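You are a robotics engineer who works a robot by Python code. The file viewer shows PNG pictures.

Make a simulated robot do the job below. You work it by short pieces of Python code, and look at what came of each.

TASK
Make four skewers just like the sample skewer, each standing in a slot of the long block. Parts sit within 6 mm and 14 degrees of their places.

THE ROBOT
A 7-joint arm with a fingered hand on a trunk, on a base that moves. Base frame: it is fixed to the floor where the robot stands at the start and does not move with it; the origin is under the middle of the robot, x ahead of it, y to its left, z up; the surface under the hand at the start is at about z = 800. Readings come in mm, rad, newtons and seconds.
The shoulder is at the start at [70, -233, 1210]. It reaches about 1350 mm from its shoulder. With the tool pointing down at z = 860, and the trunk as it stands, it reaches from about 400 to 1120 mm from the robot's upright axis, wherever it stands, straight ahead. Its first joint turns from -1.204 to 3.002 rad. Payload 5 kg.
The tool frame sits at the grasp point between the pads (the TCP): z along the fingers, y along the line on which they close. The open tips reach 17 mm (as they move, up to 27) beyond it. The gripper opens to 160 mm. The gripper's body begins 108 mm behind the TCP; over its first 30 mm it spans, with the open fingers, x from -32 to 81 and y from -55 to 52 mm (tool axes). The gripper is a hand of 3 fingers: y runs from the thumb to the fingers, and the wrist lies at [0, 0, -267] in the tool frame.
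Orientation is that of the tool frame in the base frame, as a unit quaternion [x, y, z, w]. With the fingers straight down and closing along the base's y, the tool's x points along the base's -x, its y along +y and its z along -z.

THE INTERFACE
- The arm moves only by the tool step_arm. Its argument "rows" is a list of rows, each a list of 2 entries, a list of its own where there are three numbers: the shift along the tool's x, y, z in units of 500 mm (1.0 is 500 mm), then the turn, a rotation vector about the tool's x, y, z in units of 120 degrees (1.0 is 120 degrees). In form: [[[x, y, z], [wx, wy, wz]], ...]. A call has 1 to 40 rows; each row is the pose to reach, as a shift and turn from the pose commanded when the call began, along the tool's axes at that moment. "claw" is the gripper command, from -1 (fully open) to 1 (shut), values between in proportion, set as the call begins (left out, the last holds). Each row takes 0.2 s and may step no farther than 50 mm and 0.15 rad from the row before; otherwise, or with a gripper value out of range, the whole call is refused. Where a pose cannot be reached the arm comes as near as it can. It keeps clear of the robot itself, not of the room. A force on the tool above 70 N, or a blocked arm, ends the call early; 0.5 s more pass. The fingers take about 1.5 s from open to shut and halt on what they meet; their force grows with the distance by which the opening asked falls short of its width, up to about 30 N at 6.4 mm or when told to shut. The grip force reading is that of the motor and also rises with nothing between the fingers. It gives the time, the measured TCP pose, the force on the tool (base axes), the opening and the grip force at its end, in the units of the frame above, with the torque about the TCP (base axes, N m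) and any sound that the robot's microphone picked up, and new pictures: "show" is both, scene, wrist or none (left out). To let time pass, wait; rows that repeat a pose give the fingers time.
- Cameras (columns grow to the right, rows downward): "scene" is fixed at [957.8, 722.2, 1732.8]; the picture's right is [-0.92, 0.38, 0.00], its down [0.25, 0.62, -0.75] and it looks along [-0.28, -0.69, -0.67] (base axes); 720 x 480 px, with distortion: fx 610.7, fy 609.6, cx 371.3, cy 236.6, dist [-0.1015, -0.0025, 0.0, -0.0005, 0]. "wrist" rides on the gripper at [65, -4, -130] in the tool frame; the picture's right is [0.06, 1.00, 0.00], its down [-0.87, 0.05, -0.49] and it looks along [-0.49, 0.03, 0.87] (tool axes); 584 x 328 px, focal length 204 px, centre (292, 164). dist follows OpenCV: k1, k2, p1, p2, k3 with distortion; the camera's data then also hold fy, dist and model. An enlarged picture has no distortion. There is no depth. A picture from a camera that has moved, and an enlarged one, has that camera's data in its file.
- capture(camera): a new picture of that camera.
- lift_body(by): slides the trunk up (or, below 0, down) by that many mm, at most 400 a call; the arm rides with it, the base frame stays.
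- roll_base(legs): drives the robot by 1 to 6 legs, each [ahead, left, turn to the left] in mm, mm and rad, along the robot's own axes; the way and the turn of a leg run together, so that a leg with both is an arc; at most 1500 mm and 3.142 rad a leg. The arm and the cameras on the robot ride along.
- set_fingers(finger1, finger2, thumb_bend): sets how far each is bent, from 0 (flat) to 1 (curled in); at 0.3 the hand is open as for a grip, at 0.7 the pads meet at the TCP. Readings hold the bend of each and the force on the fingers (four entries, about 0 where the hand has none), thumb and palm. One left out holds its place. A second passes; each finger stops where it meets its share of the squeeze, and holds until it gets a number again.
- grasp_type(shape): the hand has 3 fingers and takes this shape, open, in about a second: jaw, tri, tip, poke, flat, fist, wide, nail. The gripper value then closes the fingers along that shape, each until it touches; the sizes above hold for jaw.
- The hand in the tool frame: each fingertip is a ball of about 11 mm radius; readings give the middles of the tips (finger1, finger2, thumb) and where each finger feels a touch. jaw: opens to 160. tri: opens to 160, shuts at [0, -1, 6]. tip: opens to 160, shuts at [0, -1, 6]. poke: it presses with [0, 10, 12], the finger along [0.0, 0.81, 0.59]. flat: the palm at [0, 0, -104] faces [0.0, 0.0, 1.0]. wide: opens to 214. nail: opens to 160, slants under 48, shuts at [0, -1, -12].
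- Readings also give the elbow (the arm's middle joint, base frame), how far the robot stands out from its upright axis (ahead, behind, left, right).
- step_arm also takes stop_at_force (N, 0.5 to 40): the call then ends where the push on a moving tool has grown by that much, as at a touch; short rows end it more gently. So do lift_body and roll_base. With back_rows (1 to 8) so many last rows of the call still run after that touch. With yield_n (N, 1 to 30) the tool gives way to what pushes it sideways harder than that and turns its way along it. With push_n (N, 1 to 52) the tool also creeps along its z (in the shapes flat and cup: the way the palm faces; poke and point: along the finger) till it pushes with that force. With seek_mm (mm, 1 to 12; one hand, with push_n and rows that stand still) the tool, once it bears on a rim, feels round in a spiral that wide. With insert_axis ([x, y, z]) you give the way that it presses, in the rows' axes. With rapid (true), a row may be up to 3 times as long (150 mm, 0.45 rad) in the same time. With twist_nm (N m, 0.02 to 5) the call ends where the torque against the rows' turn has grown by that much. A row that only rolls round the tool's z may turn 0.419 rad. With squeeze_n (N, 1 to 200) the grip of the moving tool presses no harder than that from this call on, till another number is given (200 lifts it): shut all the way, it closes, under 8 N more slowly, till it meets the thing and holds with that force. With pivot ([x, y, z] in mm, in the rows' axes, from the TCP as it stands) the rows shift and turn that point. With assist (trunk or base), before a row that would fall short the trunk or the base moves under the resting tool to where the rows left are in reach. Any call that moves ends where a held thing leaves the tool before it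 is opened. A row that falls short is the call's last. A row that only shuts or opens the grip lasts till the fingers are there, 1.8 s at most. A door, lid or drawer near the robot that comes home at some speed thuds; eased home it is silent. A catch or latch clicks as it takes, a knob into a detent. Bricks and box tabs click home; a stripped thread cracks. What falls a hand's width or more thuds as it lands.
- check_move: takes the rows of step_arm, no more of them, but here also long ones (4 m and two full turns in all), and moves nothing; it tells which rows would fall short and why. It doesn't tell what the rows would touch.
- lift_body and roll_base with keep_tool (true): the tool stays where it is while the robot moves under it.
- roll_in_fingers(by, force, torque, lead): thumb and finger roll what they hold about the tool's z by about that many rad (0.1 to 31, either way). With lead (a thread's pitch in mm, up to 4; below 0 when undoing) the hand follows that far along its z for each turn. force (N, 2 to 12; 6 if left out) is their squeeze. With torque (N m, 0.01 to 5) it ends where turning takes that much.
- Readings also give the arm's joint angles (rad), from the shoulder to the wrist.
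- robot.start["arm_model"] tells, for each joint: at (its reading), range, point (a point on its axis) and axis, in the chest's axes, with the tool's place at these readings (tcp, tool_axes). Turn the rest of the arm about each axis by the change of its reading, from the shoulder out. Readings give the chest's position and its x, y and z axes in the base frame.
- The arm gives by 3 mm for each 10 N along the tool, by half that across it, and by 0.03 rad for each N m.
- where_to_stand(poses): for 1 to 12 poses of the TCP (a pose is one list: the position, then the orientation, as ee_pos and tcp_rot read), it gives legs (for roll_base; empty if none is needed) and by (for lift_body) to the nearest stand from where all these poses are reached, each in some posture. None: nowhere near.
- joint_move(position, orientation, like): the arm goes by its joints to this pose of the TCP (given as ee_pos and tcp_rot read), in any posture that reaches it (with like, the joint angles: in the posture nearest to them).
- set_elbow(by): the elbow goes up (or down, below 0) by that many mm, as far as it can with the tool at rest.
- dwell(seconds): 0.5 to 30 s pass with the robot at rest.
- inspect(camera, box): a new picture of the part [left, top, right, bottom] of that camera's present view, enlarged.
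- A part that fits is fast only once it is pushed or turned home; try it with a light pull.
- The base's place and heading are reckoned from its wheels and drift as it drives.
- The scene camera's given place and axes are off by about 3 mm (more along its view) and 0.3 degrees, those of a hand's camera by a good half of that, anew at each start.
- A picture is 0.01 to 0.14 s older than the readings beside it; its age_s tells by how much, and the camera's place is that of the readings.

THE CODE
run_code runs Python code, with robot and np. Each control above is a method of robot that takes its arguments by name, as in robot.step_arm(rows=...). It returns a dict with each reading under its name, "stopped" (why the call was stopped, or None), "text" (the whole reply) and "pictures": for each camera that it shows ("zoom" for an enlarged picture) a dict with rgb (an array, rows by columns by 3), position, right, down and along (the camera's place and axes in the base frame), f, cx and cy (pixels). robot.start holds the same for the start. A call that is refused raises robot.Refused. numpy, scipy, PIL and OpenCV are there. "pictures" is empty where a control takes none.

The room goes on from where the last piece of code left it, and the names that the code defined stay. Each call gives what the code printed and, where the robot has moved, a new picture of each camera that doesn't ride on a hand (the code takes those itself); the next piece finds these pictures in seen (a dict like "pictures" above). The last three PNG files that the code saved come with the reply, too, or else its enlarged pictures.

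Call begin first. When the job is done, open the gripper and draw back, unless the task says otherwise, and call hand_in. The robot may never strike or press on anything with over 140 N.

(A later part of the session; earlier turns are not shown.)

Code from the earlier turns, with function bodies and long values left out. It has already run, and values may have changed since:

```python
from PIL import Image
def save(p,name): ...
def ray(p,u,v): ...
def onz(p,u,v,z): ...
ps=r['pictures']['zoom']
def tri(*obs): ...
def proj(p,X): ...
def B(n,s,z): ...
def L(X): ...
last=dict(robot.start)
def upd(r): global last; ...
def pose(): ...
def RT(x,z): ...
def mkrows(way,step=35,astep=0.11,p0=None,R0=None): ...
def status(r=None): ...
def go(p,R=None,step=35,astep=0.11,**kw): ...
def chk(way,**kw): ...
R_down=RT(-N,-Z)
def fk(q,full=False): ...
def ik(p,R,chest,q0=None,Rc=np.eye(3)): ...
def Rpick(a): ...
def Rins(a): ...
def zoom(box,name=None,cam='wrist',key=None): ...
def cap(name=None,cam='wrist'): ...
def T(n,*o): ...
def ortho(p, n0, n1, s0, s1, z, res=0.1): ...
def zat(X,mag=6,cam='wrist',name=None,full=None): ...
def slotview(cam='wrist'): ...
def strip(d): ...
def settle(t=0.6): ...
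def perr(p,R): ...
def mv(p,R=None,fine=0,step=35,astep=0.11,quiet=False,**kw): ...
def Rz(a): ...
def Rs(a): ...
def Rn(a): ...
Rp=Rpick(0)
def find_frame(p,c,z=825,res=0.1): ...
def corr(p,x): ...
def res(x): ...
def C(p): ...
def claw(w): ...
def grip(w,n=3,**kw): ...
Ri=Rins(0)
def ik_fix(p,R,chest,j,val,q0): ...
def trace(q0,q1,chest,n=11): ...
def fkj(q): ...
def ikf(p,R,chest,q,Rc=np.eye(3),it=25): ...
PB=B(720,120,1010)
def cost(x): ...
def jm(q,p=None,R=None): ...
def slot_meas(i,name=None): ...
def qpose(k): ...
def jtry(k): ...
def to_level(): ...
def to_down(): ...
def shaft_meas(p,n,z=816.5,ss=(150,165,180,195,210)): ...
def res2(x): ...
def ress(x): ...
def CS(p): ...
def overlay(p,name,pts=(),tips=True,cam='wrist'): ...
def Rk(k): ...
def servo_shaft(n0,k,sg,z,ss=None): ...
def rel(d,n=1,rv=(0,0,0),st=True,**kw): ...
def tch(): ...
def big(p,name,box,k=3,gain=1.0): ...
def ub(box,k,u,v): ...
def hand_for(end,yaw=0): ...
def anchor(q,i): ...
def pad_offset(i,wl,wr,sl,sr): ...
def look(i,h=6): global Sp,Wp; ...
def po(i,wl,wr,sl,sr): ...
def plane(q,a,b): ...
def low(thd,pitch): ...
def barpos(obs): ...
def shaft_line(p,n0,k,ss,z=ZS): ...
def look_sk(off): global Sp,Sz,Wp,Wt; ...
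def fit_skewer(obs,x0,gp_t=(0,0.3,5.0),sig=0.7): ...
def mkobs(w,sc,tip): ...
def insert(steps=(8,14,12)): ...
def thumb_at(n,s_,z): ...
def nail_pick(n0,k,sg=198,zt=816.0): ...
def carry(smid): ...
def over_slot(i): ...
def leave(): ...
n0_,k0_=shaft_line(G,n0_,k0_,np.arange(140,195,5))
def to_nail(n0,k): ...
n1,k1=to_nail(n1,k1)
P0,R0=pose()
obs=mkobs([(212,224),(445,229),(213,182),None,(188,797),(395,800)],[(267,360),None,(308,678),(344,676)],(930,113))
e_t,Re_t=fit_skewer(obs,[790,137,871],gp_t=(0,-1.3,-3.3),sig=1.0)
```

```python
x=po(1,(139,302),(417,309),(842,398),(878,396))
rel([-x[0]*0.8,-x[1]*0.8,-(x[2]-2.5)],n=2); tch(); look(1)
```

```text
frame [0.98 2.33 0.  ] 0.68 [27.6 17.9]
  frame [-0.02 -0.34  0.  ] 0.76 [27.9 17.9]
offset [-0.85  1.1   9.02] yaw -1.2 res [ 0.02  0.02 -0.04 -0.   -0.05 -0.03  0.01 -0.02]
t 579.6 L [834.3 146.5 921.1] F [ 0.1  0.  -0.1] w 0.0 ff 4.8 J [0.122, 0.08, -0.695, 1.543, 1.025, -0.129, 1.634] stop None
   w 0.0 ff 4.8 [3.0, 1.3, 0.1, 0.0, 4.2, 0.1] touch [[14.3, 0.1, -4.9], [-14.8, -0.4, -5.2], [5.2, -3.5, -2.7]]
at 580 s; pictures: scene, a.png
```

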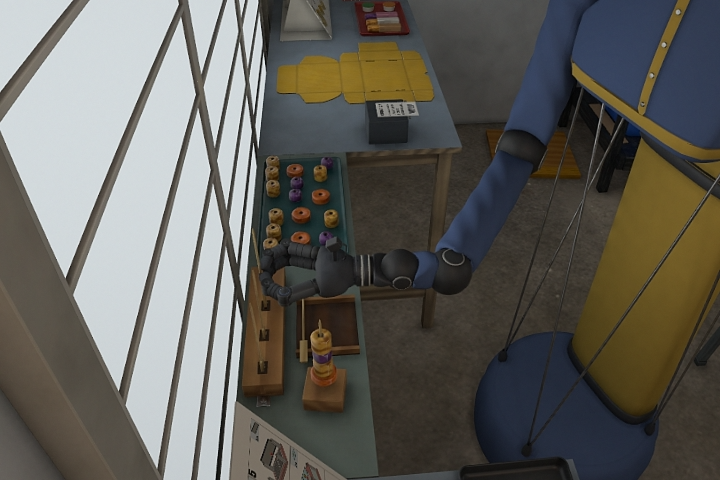

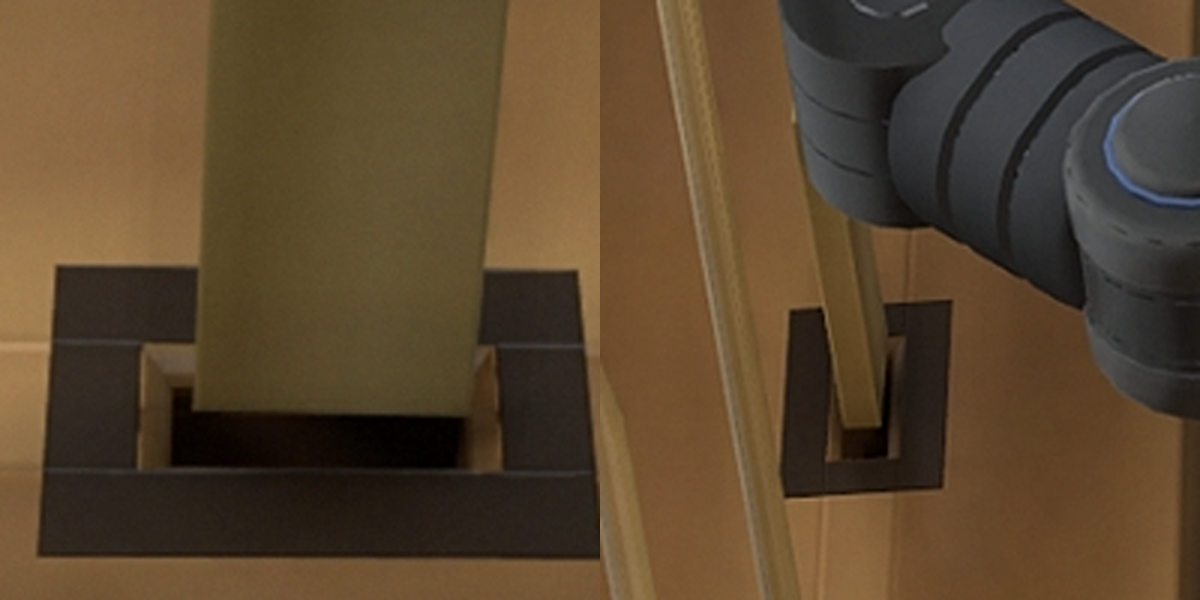

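```python
x=po(1,(195,410),(470,416),(844,429),(880,427))
insert((9,13,13)); look(1)
```

```text
frame [-0.2  1.   0. ] 0.66 [27.4 17.8]
  frame [-0.02 -0.34  0.  ] 0.77 [27.9 17.9]
offset [-0.18 -0.57  2.15] yaw -1.0 res [-0.09  0.02  0.09 -0.   -0.04 -0.01  0.   -0.01]
t 581.3 L [835.3 147.2 911.4] F [0.7 0.3 0.5] w 0.0 ff 4.8 J [0.12, 0.077, -0.691, 1.524, 1.021, -0.117, 1.648] stop None
   w 0.0 ff 4.8 [3.0, 1.5, 0.1, 0.1, 4.4, 0.1] touch [[15.3, 0.2, -4.7], [-16.6, -0.3, -3.7], [4.9, -3.0, -2.2]]
t 583.4 L [836.1 146.1 901. ] F [ 0.5  0.8 -0.6] w 0.0 ff 4.6 J [0.124, 0.08, -0.698, 1.497, 1.025, -0.108, 1.667] stop None
   w 0.0 ff 4.6 [3.4, 1.0, 0.0, 0.0, 4.9, 0.0] touch [[15.6, 0.2, -3.5], [-13.7, 0.2, -4.3], [-1.9, -3.1, -1.3]]
STOP stopped in row 6: the force on the tool changed by as much as was asked; the commanded pos
t 585.0 L [835.  145.8 892.2] F [-0.3  1.3 -0.4] w 0.0 ff 4.8 J [0.122, 0.073, -0.696, 1.478, 1.021, -0.094, 1.677] stop stopped in row 6: the force on the tool changed by as much as was asked; the commanded pose now lies on the row's line, as far along as the tool got
   w 0.0 ff 4.8 [3.5, 1.9, 0.0, 0.0, 4.9, 0.0] touch [[14.4, 0.1, -4.0], [-15.9, -0.2, -3.9], [-0.4, -2.9, -2.2]]
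went down 28.9
at 585 s; pictures: scene, a.png
```

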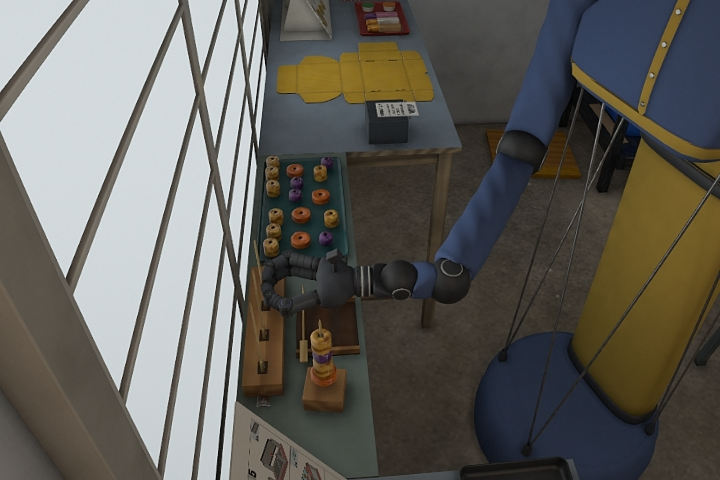

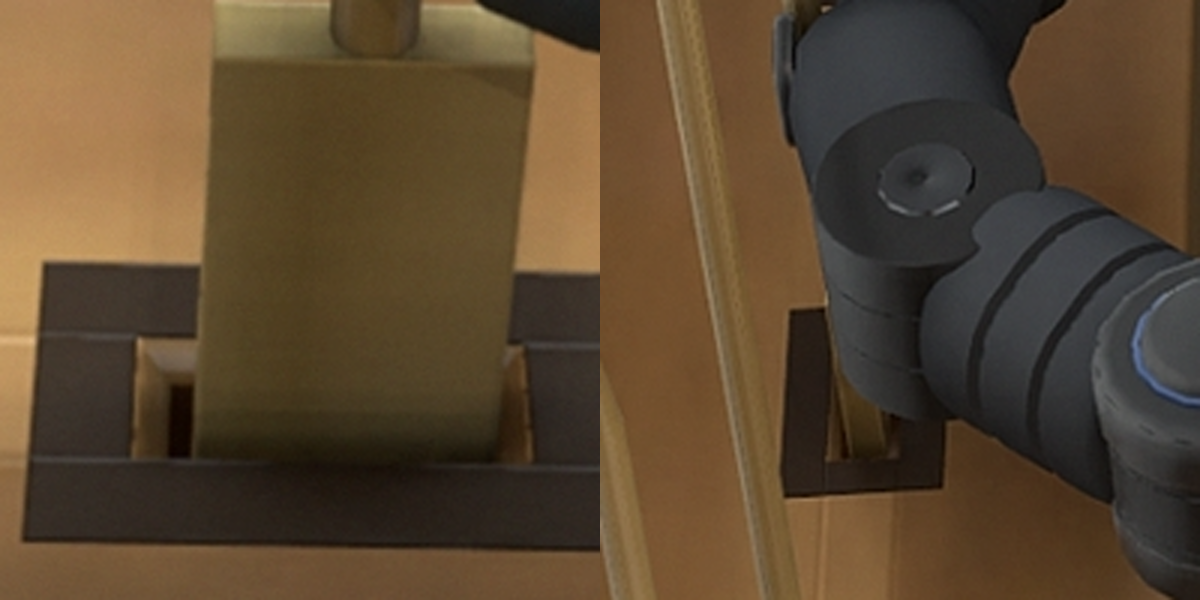

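```python
leave()
mv(B(680,170,900),Rp,quiet=True)
r=upd(robot.grasp_type(shape='jaw')); grip(110,5); ty=last['fingertips'][2][1]; tz=last['fingertips'][2][2]
mv(thumb_at(770,216,850),Rp,step=15,stop_at_force=3)
G=zat(B(765,200,820),2.0); overlay(G,'b.png'); n0_,k0_=shaft_line(G,n0_,k0_,np.arange(140,200,5))
zat(B(780,216,860),4,cam='scene',name='a.png');
```

```text
w 11.5 ff 0.0 [[15.3, 17.2, -10.7], [-15.5, 16.6, -12.5], [-0.1, -18.9, -12.6]] [0.0, 0.1, 0.0, 0.0, 0.0, 0.0] None
t 589.4 L [801.2 146.1 892.6] F [0.4 0.4 0.1] w 11.5 ff 0.1 J [0.077, 0.068, -0.71, 1.527, 1.044, -0.077, 1.644] stop None
t 598.7 L [ 678.   142.2 1038.8] F [ 0.4  0.2 -0.1] w 11.5 ff 0.0 J [0.152, 0.757, -1.019, 2.025, 0.579, -0.01, 1.009] stop None
t 600.1 L [ 663.8  150.2 1046.8] F [-0.7  0.2  0.3] w 11.5 ff 0.1 J [0.347, 0.939, -1.091, 2.059, 0.237, 0.026, 0.82] stop None
t 602.1 L [ 654.9  151.4 1049.8] F [ 0.2 -0.3 -0.1] w 11.5 ff 0.0 J [0.646, 1.031, -1.264, 2.073, -0.042, 0.037, 0.658] stop None
t 605.2 L [ 663.4  142.7 1038.1] F [ 0.3 -0.5 -0.2] w 11.5 ff 0.0 J [1.246, 0.949, -1.607, 2.028, -0.637, 0.024, 0.372] stop None
t 608.3 L [ 690.3  120.1 1009.6] F [ 0.5 -0.7  0.2] w 11.5 ff 0.1 J [1.752, 0.454, -2.121, 1.895, -1.075, 0.007, 0.136] stop None
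w 110.0 ff 0.1 [[14.3, 65.9, 6.0], [-15.0, 64.2, 6.0], [-0.3, -67.1, 5.4]] [0.1, 0.0, 0.0, 0.0, 0.0, 0.0] None
t 617.9 L [703.3 214.5 856.9] F [ 0.3 -1.2 -0.4] w 110.0 ff 0.0 J [1.524, 0.244, -2.15, 1.567, -0.981, -0.049, 0.059] stop None
line n190=758.46 k=0.0019 npts=11 res=0.11
at 618 s; pictures: scene, b.png, a.png
```

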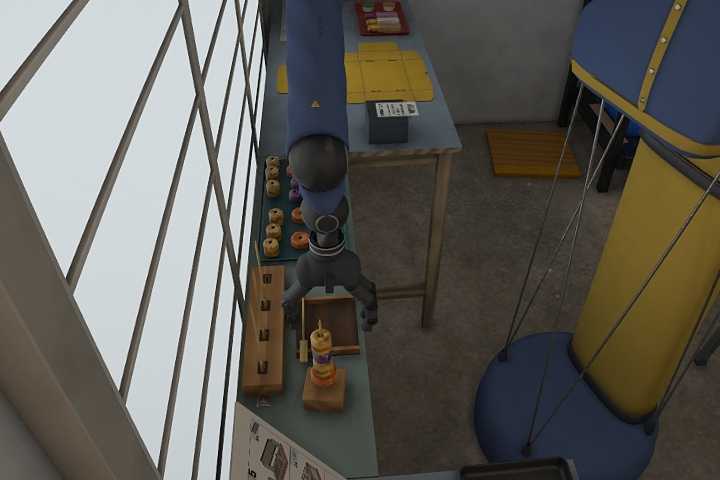

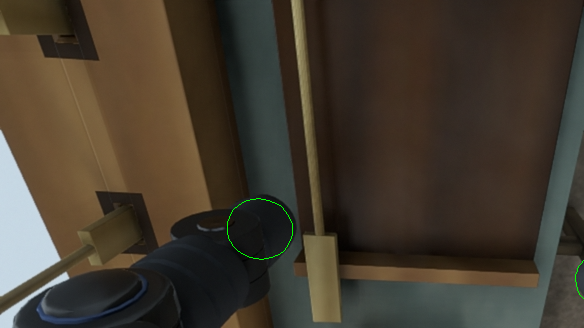

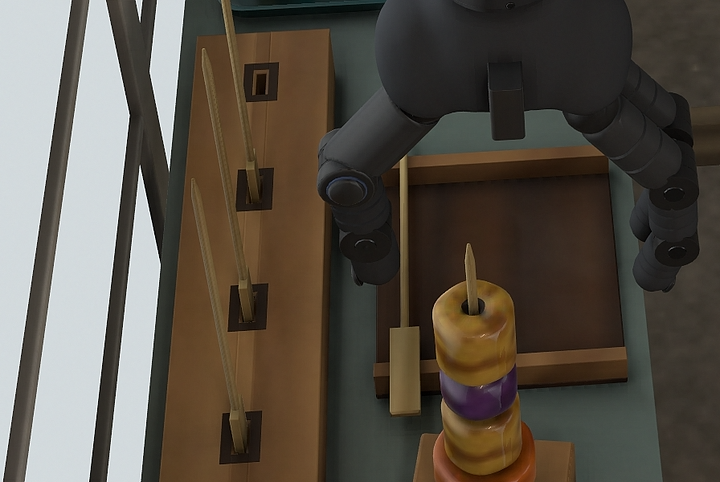

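```python
mv(thumb_at(775,216,840),Rp,step=5,stop_at_force=2.5)
mv(thumb_at(774.5,216,824),Rp,step=3,stop_at_force=2.5); tch()
if not last['stopped']:
    rows=mkrows([(thumb_at(722,216,823.5),Rp)],step=2.5)
    upd(robot.step_arm(rows=rows,stop_at_force=2.5)); settle(); status(); tch()
G=zat(B(715,200,820),1.8,name='a.png')
```

```text
t 619.5 L [707.9 215.3 846. ] F [-0.2 -0.3  0. ] w 110.0 ff 0.0 J [1.508, 0.239, -2.154, 1.541, -0.974, -0.049, 0.045] stop None
t 621.6 L [708.3 217.1 828.8] F [-0.2 -0.7 -0.2] w 110.0 ff 0.1 J [1.487, 0.236, -2.159, 1.529, -0.955, -0.07, 0.035] stop None
   w 110.0 ff 0.1 [0.1, 0.1, 0.0, 0.0, 0.1, 0.0] touch None
t 626.9 L [654.1 215.4 828.3] F [ 0.5  0.8 -0.2] w 110.0 ff 0.0 J [1.475, 0.23, -2.157, 1.62, -0.969, -0.124, 0.112] stop None
   w 110.0 ff 0.0 [0.0, 0.1, 0.0, 0.1, 0.0, 0.0] touch None
at 627 s; pictures: scene, a.png
```

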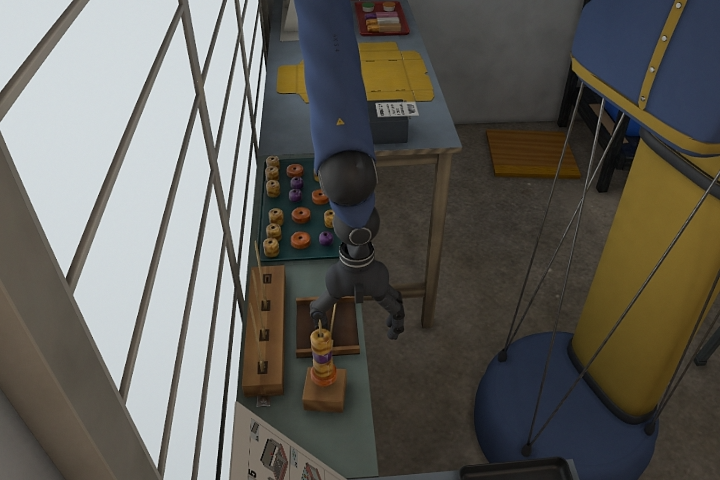

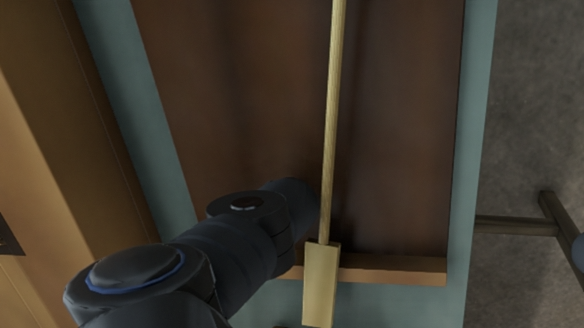

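```python
n0_,k0_=shaft_line(G,705,0.13,np.arange(150,205,5))
n0_,k0_=to_nail(n0_,k0_)
nail_pick(n0_,k0_,sg=199)
rel([0,0,10],n=3); tch(); settle(2); tch()
P0,R0=pose()
G=zat(P0+R0@[-30,0,0],2.2,name='a.png');
```

```text
line n190=701.55 k=0.1563 npts=10 res=0.07
t 628.1 L [656.  215.6 828.4] F [-0.3 -0.1  0. ] w 110.0 ff 0.0 J [1.477, 0.23, -2.157, 1.614, -0.969, -0.12, 0.106] stop None
w 14.9 ff 0.0 [[15.4, 18.3, -12.1], [-15.0, 18.6, -11.3], [0.0, -18.6, -13.5]] [0.0, 0.0, 0.0, 0.0, 0.0, 0.1] None
t 638.0 L [702.5 196.6 847.6] F [-0.  -0.5  0.9] w 14.9 ff 0.0 J [1.487, 0.281, -2.124, 1.578, -0.998, -0.098, 0.19] stop None
line n190=702.41 k=0.1632 npts=19 res=0.10
t 639.8 L [701.7 200.2 826.8] F [-0.1 -0.1 -0.2] w 14.9 ff 0.0 J [1.459, 0.269, -2.129, 1.545, -0.984, -0.103, 0.173] stop None
line n190=701.83 k=0.1629 npts=18 res=0.10
t 641.6 L [701.8 197.3 818.3] F [0.2 0.2 0. ] w 14.9 ff 0.1 J [1.461, 0.265, -2.147, 1.534, -0.965, -0.086, 0.168] stop None
   w 14.9 ff 0.1 [0.0, 0.1, 0.1, 0.0, 0.0, 0.1] touch None
t 642.8 L [701.7 199.1 815.5] F [ 0.7  0.7 -0.9] w 14.9 ff 0.0 J [1.457, 0.264, -2.147, 1.529, -0.963, -0.086, 0.166] stop None
w 0.0 ff 4.8 [[15.5, 7.0, -12.1], [-14.5, 7.7, -11.9], [-0.1, -10.2, -12.7]] [2.7, 1.7, 0.1, 0.0, 4.8, 0.0] None
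   w 0.0 ff 4.8 [2.7, 1.7, 0.1, 0.0, 4.8, 0.0] touch [[12.6, -0.1, -3.9], [-19.2, 0.4, -2.6], [1.4, -2.7, -4.4]]
t 646.3 L [702.1 197.6 826. ] F [-0.6  0.   0.6] w 0.0 ff 5.0 J [1.468, 0.269, -2.14, 1.543, -0.974, -0.084, 0.173] stop None
   w 0.0 ff 5.0 [2.7, 1.6, 0.0, 0.0, 5.0, 0.1] touch [[13.9, 0.2, -3.5], [-18.5, -1.1, -4.4], [2.6, -3.1, -3.2]]
   w 0.0 ff 5.3 [2.6, 1.6, 0.0, 0.0, 4.9, 0.1] touch [[14.6, 0.7, -4.2], [-17.5, -0.4, -3.8], [2.9, -3.6, -2.2]]
at 648 s; pictures: scene, c.png, b.png, a.png
```

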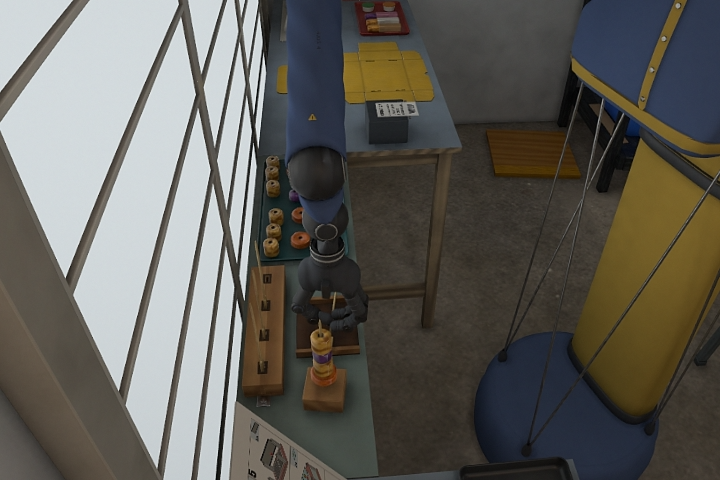

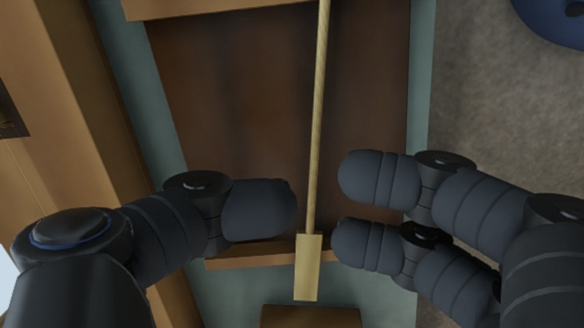

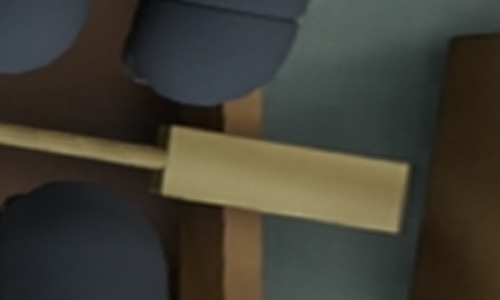

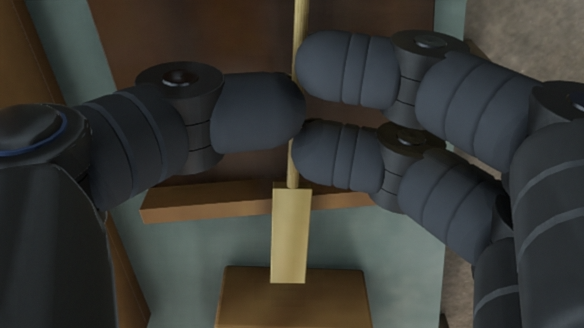

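```python
carry(75)
```

```text
w 0.0 ff 5.3 [2.8, 1.7, 0.0, 0.0, 5.5, 0.1] touch [[13.9, 0.7, -4.1], [-18.4, -0.5, -4.5], [3.2, -2.4, -3.6]]
t 655.7 L [ 663.   141.5 1038.4] F [ 0.2  0.5 -0.4] w 0.0 ff 4.5 J [1.23, 0.939, -1.637, 2.005, -0.607, 0.021, 0.347] stop None
t 659.0 L [ 656.3  150.3 1049.6] F [-0.2 -0.4 -1.4] w 0.0 ff 4.9 J [0.644, 1.018, -1.293, 2.04, -0.024, 0.054, 0.641] stop None
t 661.0 L [ 663.4  148.  1047.5] F [ 0.8 -0.4  1.2] w 0.0 ff 5.4 J [0.351, 0.927, -1.124, 2.021, 0.262, 0.058, 0.808] stop None
t 668.2 L [ 721.8  120.3 1011.8] F [ 0.   0.6 -0.8] w 0.0 ff 5.0 J [-0.04, 0.138, -0.757, 1.871, 1.086, -0.143, 1.45] stop None
   w 0.0 ff 5.0 [2.8, 1.5, 0.1, 0.0, 4.4, 0.0] touch [[14.3, 0.5, -4.6], [-14.3, 1.2, -3.1], [5.4, -2.0, -3.6]]
t 670.5 L [794.9  76.8 954.9] F [ 0.1 -0.5 -0.3] w 0.0 ff 5.4 J [0.01, 0.208, -0.684, 1.724, 0.991, -0.155, 1.635] stop None
   w 0.0 ff 5.4 [2.8, 1.5, 0.1, 0.1, 4.4, 0.0] touch [[14.6, 0.3, -5.0], [-15.0, 0.8, -3.3], [4.1, -1.3, -3.2]]
at 671 s; pictures: scene, a.png, b.png, c.png
```

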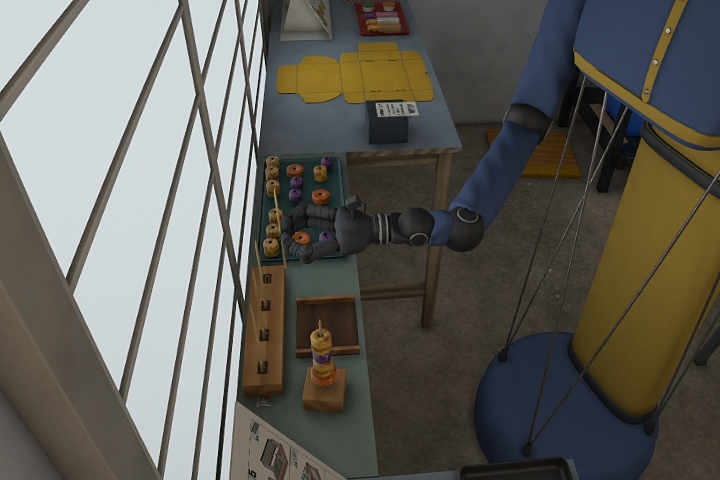

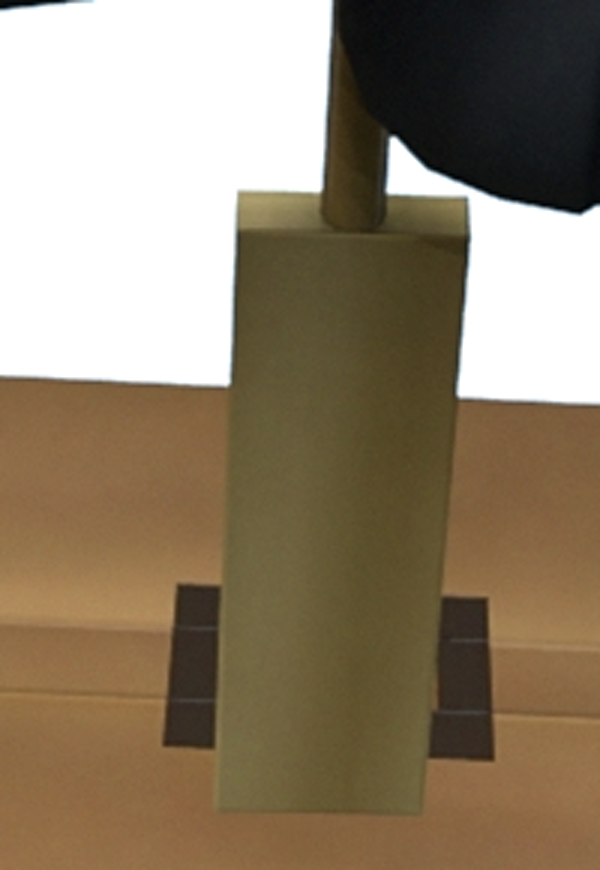

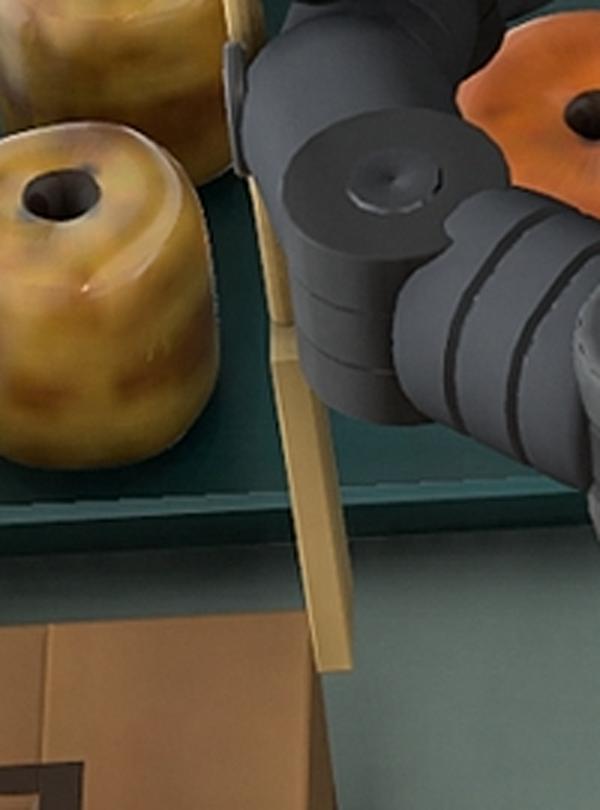

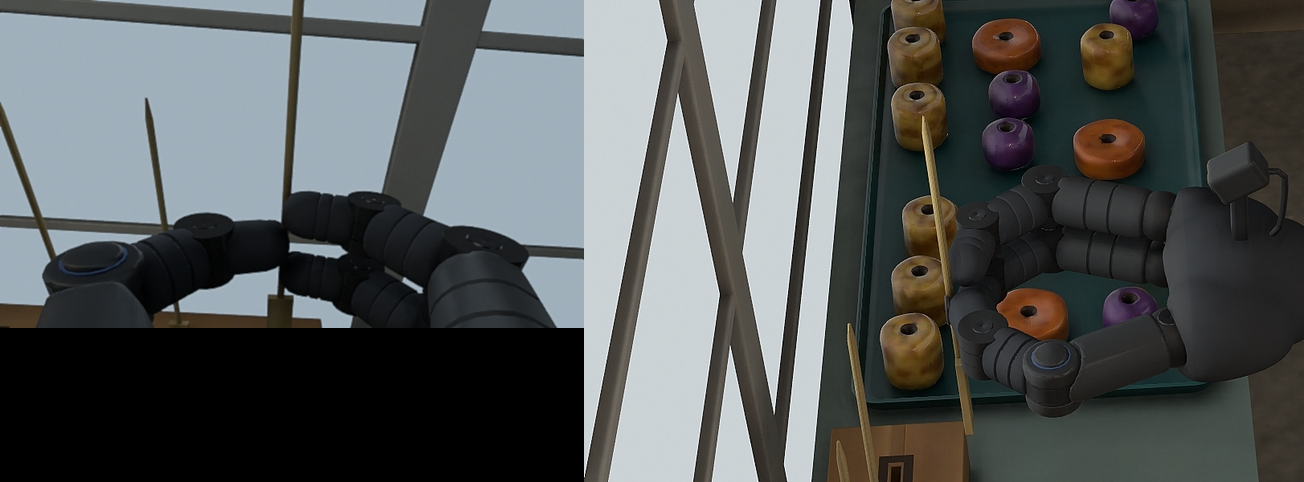

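```python
obs=mkobs([(237,233),(469,238),(239,191),(467,198),(215,812),(422,814)],[(272,362),None,(317,672),(351,670)],(923,116))
e_t,Re_t=fit_skewer(obs,[790,77,870],gp_t=(0,-0.7,-3.6),sig=1.0); print(e_t.round(2))
over_slot(0)
```

```text
end [791.31  76.4  869.  ] rot deg (n,s,z) [-0.51  0.73  1.66] len [ 48.4 197.3] sceneoff [-1.8 -0.4 -0.1] maxres 2.0
[-85.91   0.28  -3.33]
[832.70765369  74.87721846 928.77805825] [[-0.01  -0.027  1.   ]
 [-0.007 -1.    -0.027]
 [ 1.    -0.007  0.01 ]]
t 673.1 L [832.2  73.5 943. ] F [-0.3  0.1  0. ] w 0.0 ff 4.8 J [0.059, 0.19, -0.66, 1.632, 0.981, -0.136, 1.688] stop None
t 674.4 L [832.7  75.3 928.6] F [ 1.4  0.3 -0.5] w 0.0 ff 4.7 J [0.059, 0.18, -0.658, 1.599, 0.976, -0.115, 1.707] stop None
   w 0.0 ff 4.7 [2.9, 1.5, 0.0, 0.0, 4.4, 0.0] touch [[15.2, 0.5, -4.2], [-15.4, 1.8, -3.0], [4.1, -2.8, -3.6]]
at 674 s; pictures: scene, a.png
```

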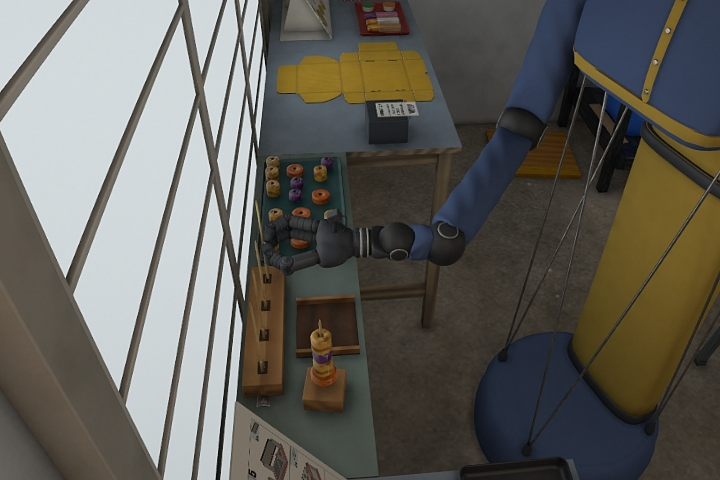

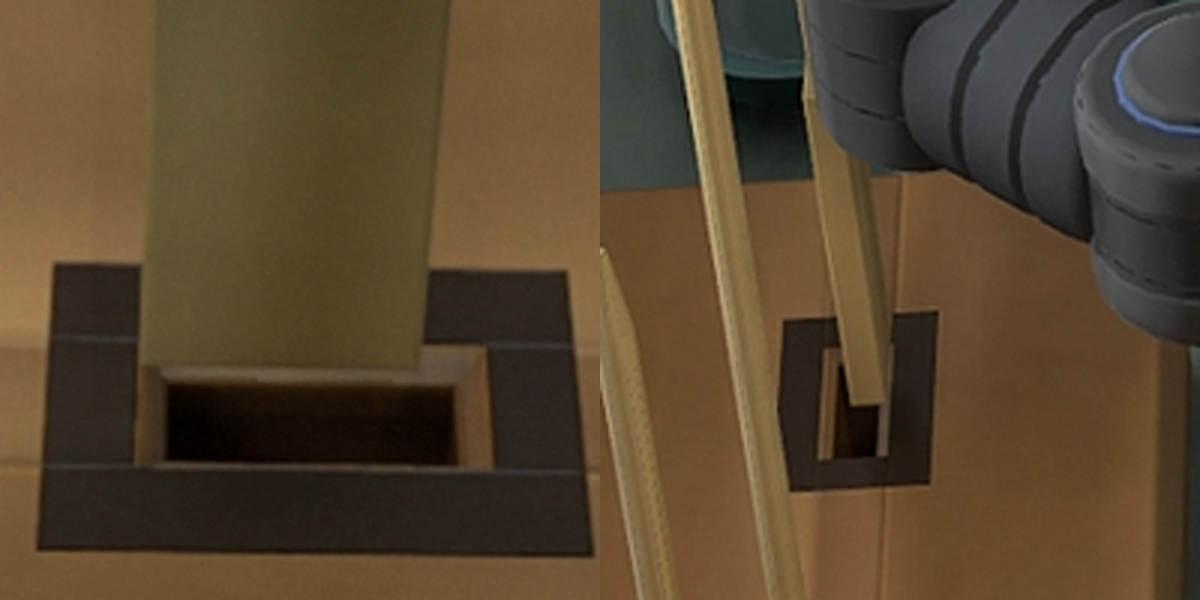

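```python
x=po(0,(139,366),(418,369),(851,406),(885,404))
rel([-x[0]*0.85,-x[1]*0.85,-(x[2]-2.5)],n=2); tch(); look(0)
```

```text
frame [-0.17  1.45  0.  ] 0.65 [27.4 17.7]
  frame [ 0.08 -0.31  0.  ] 0.69 [28.  17.8]
offset [-2.64  2.12  8.22] yaw 0.2 res [-0.07 -0.01  0.08 -0.   -0.03  0.03  0.05  0.01]
t 675.6 L [833.4  72.  923. ] F [ 0.3 -0.4  0.5] w 0.0 ff 5.3 J [0.059, 0.182, -0.654, 1.587, 0.97, -0.108, 1.717] stop None
   w 0.0 ff 5.3 [2.8, 1.6, 0.0, 0.0, 4.4, 0.0] touch [[14.7, 0.2, -3.6], [-14.8, 0.9, -3.3], [3.7, -2.4, -3.5]]
at 676 s; pictures: scene, a.png
```

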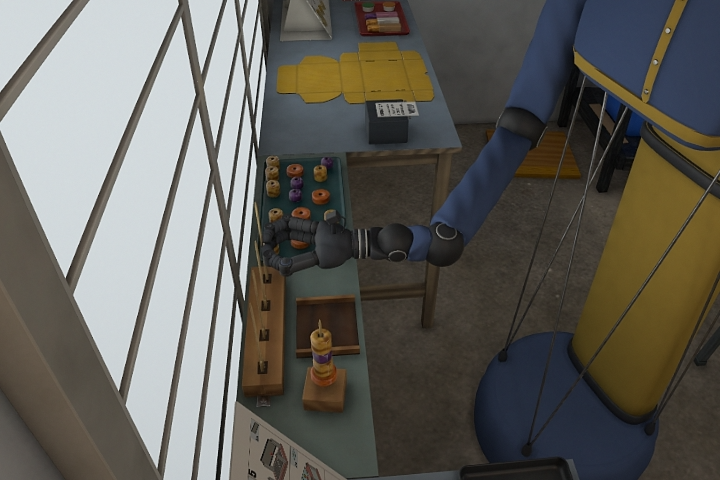

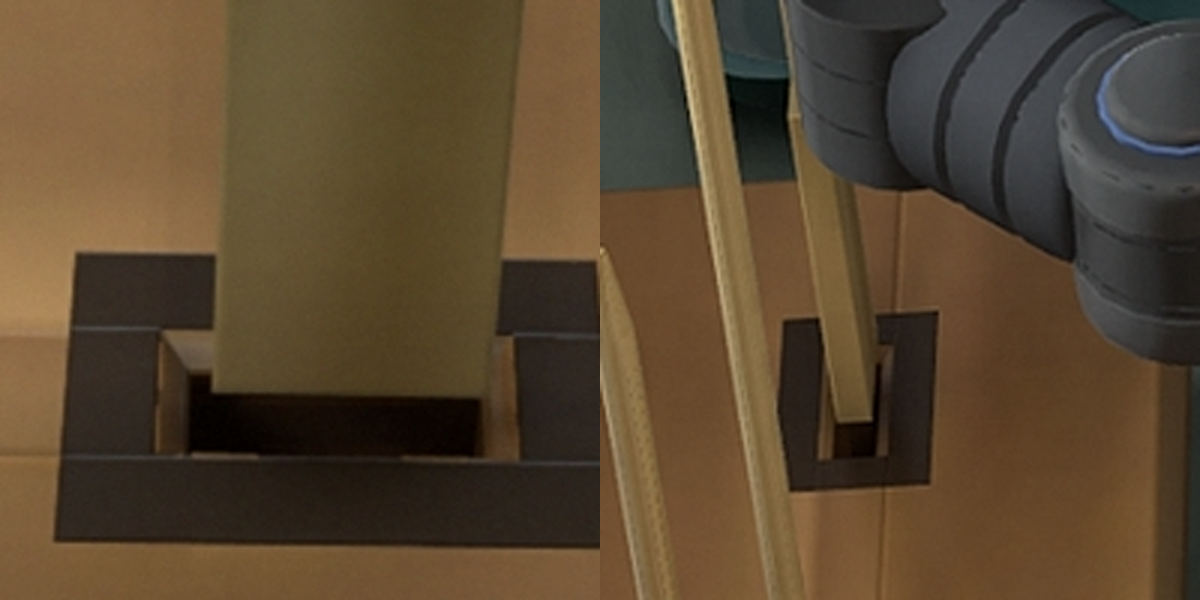

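```python
x=po(0,(212,393),(491,398),(837,422),(871,420))
insert((9,13,13)); look(0)
```

```text
frame [0.6 0.3 0. ] 0.67 [27.5 17.8]
  frame [ 0.08 -0.32  0.  ] 0.69 [28.  17.8]
offset [-0.52 -0.64  2.97] yaw -0.5 res [ 0.03 -0.05 -0.01  0.    0.    0.04  0.08  0.04]
t 677.2 L [835.2  72.6 914.3] F [ 0.8 -0.2  0.2] w 0.0 ff 5.2 J [0.058, 0.178, -0.651, 1.567, 0.967, -0.096, 1.731] stop None
   w 0.0 ff 5.2 [3.3, 1.2, 0.0, 0.2, 4.6, 0.0] touch [[15.5, 0.1, -4.5], [-12.5, 0.5, -3.2], [3.1, -2.2, -3.1]]
t 679.2 L [834.1  71.1 902.2] F [-0.3  0.1 -0.6] w 0.0 ff 4.6 J [0.063, 0.176, -0.658, 1.536, 0.972, -0.082, 1.754] stop None
   w 0.0 ff 4.6 [3.1, 1.7, 0.0, 0.0, 4.5, 0.1] touch [[14.0, -0.2, -4.4], [-14.8, 0.1, -3.1], [3.7, -1.8, -2.4]]
STOP stopped in row 6: the force on the tool changed by as much as was asked; the commanded pos
t 680.9 L [834.5  73.9 892.9] F [ 0.4 -0.6  0.2] w 0.0 ff 4.6 J [0.061, 0.169, -0.654, 1.515, 0.967, -0.066, 1.765] stop stopped in row 6: the force on the tool changed by as much as was asked; the commanded pose now lies on the row's line, as far along as the tool got
   w 0.0 ff 4.6 [3.1, 2.1, 0.1, 0.0, 6.0, 0.1] touch [[16.6, -0.4, -2.6], [-16.1, 1.2, -2.7], [3.2, -2.5, -3.1]]
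went down 30.1
at 681 s; pictures: scene, a.png
```

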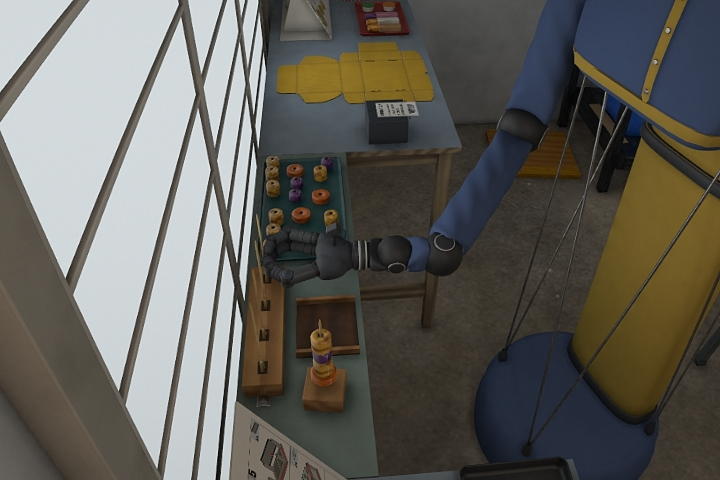

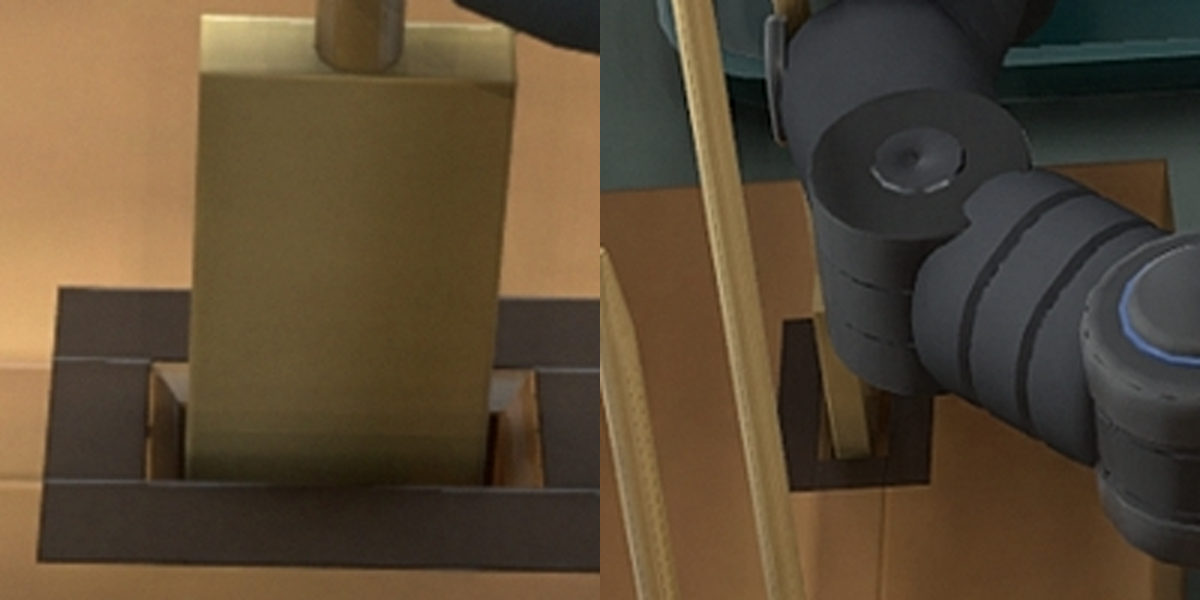

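```python
grip(13,5); P0,R0=pose()
mv(P0-R0[:,2]*35,R0,step=7,stop_at_force=3)
mv(B(740,110,960),Ri,step=20,quiet=True)
mv(B(680,180,990),Ri,step=20); grip(110,6)
V1=cap('a.png')
grip(20,6)
mv(PB,Ri,quiet=True); to_down()
print(last['chest position'],last['trunk travel left (down, up)'])
upd(robot.grasp_type(shape='jaw'))
mv(B(740,-110,960),R_down); cap('b.png');
```

```text
w 11.0 ff 0.1 [[14.8, 17.1, -10.9], [-15.0, 17.0, -11.8], [-0.8, -18.0, -13.4]] [0.0, 0.1, 0.0, 0.1, 0.1, 0.0] None
t 685.3 L [799.3  74.4 892.2] F [-0.1 -0.3  0.5] w 11.0 ff 0.0 J [0.014, 0.166, -0.667, 1.562, 0.99, -0.047, 1.737] stop None
t 689.4 L [679.4 181.6 991.2] F [ 0.4 -0.5  0.7] w 11.0 ff 0.1 J [-0.052, 0.042, -0.817, 1.792, 1.129, -0.059, 1.426] stop None
w 108.1 ff 0.1 [[15.5, 65.6, 5.7], [-14.2, 64.7, 6.3], [0.1, -67.3, 4.8]] [0.0, 0.1, 0.0, 0.1, 0.0, 0.0] None
w 19.2 ff 0.1 [[14.9, 20.7, -10.6], [-15.4, 20.3, -11.5], [-0.1, -22.9, -13.4]] [0.0, 0.1, 0.1, 0.0, 0.1, 0.0] None
t 702.5 L [ 676.9  141.  1038. ] F [ 1.2  0.3 -0.8] w 19.2 ff 0.0 J [0.138, 0.744, -1.016, 1.981, 0.576, 0.033, 1.016] stop None
t 703.8 L [ 664.4  149.2 1045.4] F [0.1 0.  0.3] w 19.2 ff 0.0 J [0.321, 0.916, -1.084, 2.023, 0.243, 0.052, 0.801] stop None
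t 705.9 L [ 656.   150.1 1049.4] F [-0.4  0.7  0.3] w 19.2 ff 0.0 J [0.637, 1.016, -1.288, 2.042, -0.019, 0.051, 0.641] stop None
t 709.2 L [ 663.4  143.3 1038.2] F [-0.4  0.5  1. ] w 19.2 ff 0.1 J [1.234, 0.941, -1.641, 2.007, -0.604, 0.024, 0.346] stop None
t 712.1 L [ 689.9  119.4 1009.6] F [-0.3 -0.5 -0.3] w 19.2 ff 0.1 J [1.707, 0.452, -2.114, 1.873, -1.075, -0.021, 0.115] stop None
[8.1, -4.9, 1525.1] [-917.0, 23.0]
t 717.9 L [ 740.6 -110.   962.9] F [-0.2  0.2 -1.2] w 159.3 ff 0.0 J [1.602, 0.86, -2.072, 1.894, -1.115, -0.136, 1.302] stop None
at 718 s; pictures: scene, a.png, b.png
```

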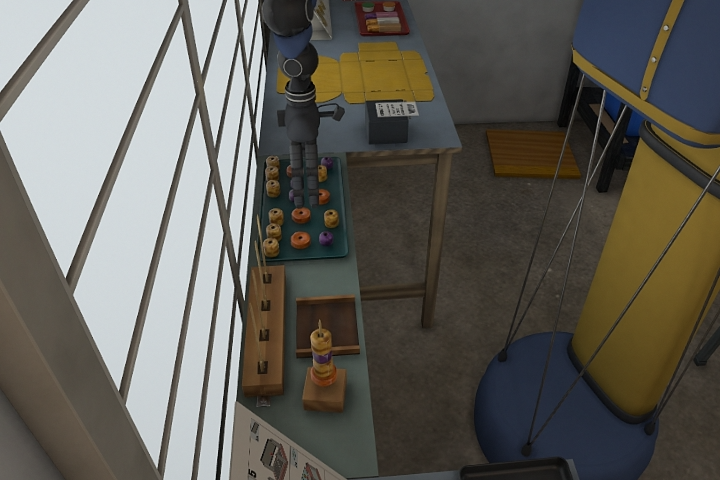

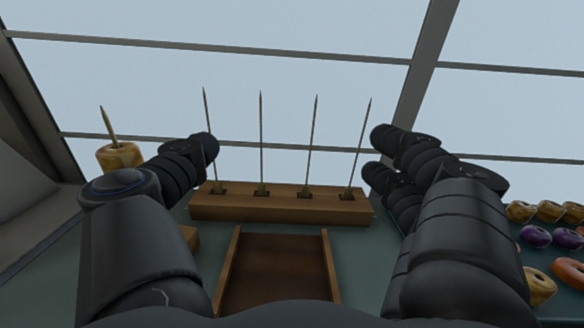

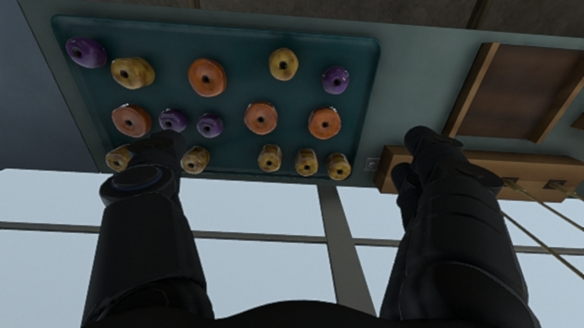

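```python
P0,R0=pose()
upd(robot.lift_body(by=-80,keep_tool=True)); settle(); status(); print(last['chest position'])
mv(B(760,-110,960),R_down)
TA=zat(B(760,-120,825),1.9,name='a.png')
mv(B(760,-300,960),R_down)
TB=zat(B(760,-300,825),1.9,name='b.png')
mv(B(700,-205,1000),R_down)
TC=zat(B(760,-205,825),1.7,name='c.png')
```

```text
t 720.4 L [ 739.5 -109.6  963.5] F [-0.8 -0.8 -0.6] w 159.3 ff 0.1 J [1.71, 0.888, -2.042, 1.963, -1.208, -0.065, 1.347] stop None
[6.2, -6.5, 1445.8]
t 721.7 L [ 762.1 -109.6  958.3] F [-0.4 -1.   1.1] w 159.3 ff 0.0 J [1.7, 0.885, -2.035, 1.913, -1.197, -0.049, 1.311] stop None
t 724.0 L [ 760.2 -301.2  960.6] F [-0.5 -0.7  0. ] w 159.3 ff 0.1 J [1.73, 1.194, -2.065, 1.908, -1.227, -0.063, 0.991] stop None
t 725.8 L [ 701.3 -202.8 1000.9] F [-0.8 -0.1  0.5] w 159.3 ff 0.1 J [1.719, 1.1, -1.991, 2.082, -1.292, -0.08, 1.258] stop None
at 726 s; pictures: scene, a.png, b.png, c.png
```

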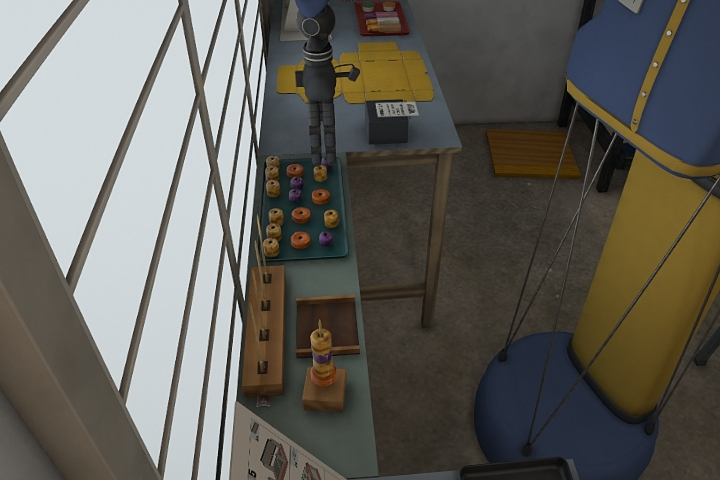

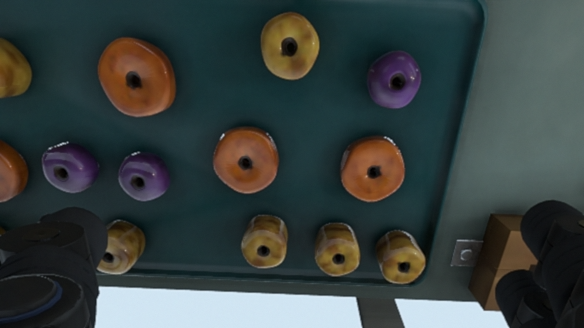

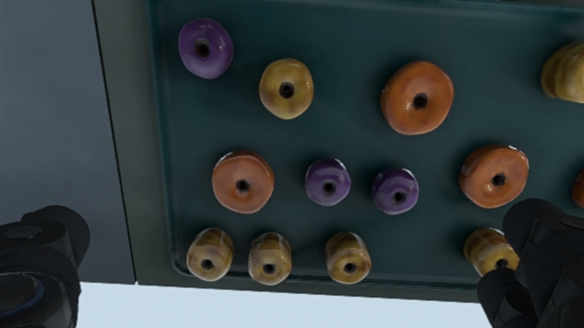

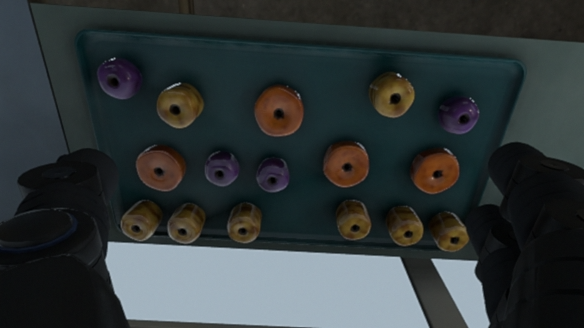

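```python
ta,tb,tc,sp=C(TA),C(TB),C(TC),CS(ps)
D={'P0':[(tb,203,49),(tc,114,81),(sp,436,65)],
'Y6':[(tb,287,90),(tc,175,110),(sp,414,98)],
'O0':[(ta,133,80),(tb,420,101),(tc,278,114),(sp,414,187)],
'Y7':[(ta,289,47),(tc,396,98),(sp,451,252)],
'P1':[(ta,397,82),(tc,464,119),(sp,433,323)],
'O1':[(tb,242,186),(tc,158,171),(sp,325,99)],
'P2':[(ta,61,174),(tb,329,187),(tc,220,173),(sp,333,135)],
'P3':[(ta,139,183),(tb,399,197),(tc,272,180),(sp,327,177)],
'O2':[(ta,245,163),(tb,498,179),(tc,346,168),(sp,348,250)],
'O3':[(ta,375,172),(tc,438,175),(sp,346,336)],
'Y0':[(tb,207,264),(tc,134,229),(sp,249,65)],
'Y1':[(tb,269,268),(tc,182,232),(sp,246,100)],
'Y2':[(ta,108,257),(tb,350,268),(tc,242,232),(sp,251,149)],
'Y3':[(ta,264,251),(tc,355,228),(sp,260,247)],
'Y4':[(ta,339,259),(tc,409,234),(sp,253,301)],
'Y5':[(ta,404,267),(tc,455,240),(sp,243,351)]}
PC={k:T(k,*v) for k,v in D.items()}
T('tray corner',(ta,483,8),(tc,523,68),(sp,508,392))
ims=[]
for z_ in (834,):
    a=ortho(tb,650,880,-410,-200,z_,0.3);b=ortho(ta,650,880,-200,10,z_,0.3)
    Image.fromarray(np.clip(np.hstack([a,b])*1.5,0,255).astype(np.uint8)).save('a.png')
```

```text
P0 [ 694.  -358.4  828.9] [0.6, 0.4, 0.6]
Y6 [ 712.3 -307.8  835.5] [0.5, 0.8, 1.3]
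O0 [ 714.7 -221.8  819.2] [0.6, 0.5, 0.4, 0.6]
Y7 [ 691.4 -124.8  836.4] [0.7, 0.4, 0.4]
P1 [706.2 -60.3 830.3] [0.4, 0.2, 0.5]
O1 [ 778.4 -336.6  818.3] [0.7, 0.4, 0.3]
P2 [ 771.9 -274.8  829.7] [1.2, 0.6, 1.1, 0.9]
P3 [ 776.  -225.   829.2] [0.7, 0.6, 0.5, 0.8]
O2 [ 762.  -154.3  819.4] [0.0, 0.1, 0.7, 0.7]
O3 [763.4 -64.3 820.1] [0.1, 0.5, 0.6]
Y0 [ 834.3 -360.8  836.6] [0.5, 0.6, 0.9]
Y1 [ 834.8 -313.8  837.1] [0.5, 0.4, 0.5]
Y2 [ 830.1 -253.   837.5] [0.2, 0.9, 0.7, 1.5]
Y3 [ 819.3 -140.   837.4] [0.4, 0.3, 0.2]
Y4 [822.8 -84.9 837.3] [0.8, 0.2, 0.7]
Y5 [827.3 -36.3 837.1] [0.6, 0.3, 0.3]
tray corner [663.3 -11.8 809.8] [2.2, 1.1, 3.2]
at 726 s; pictures: a.png
```

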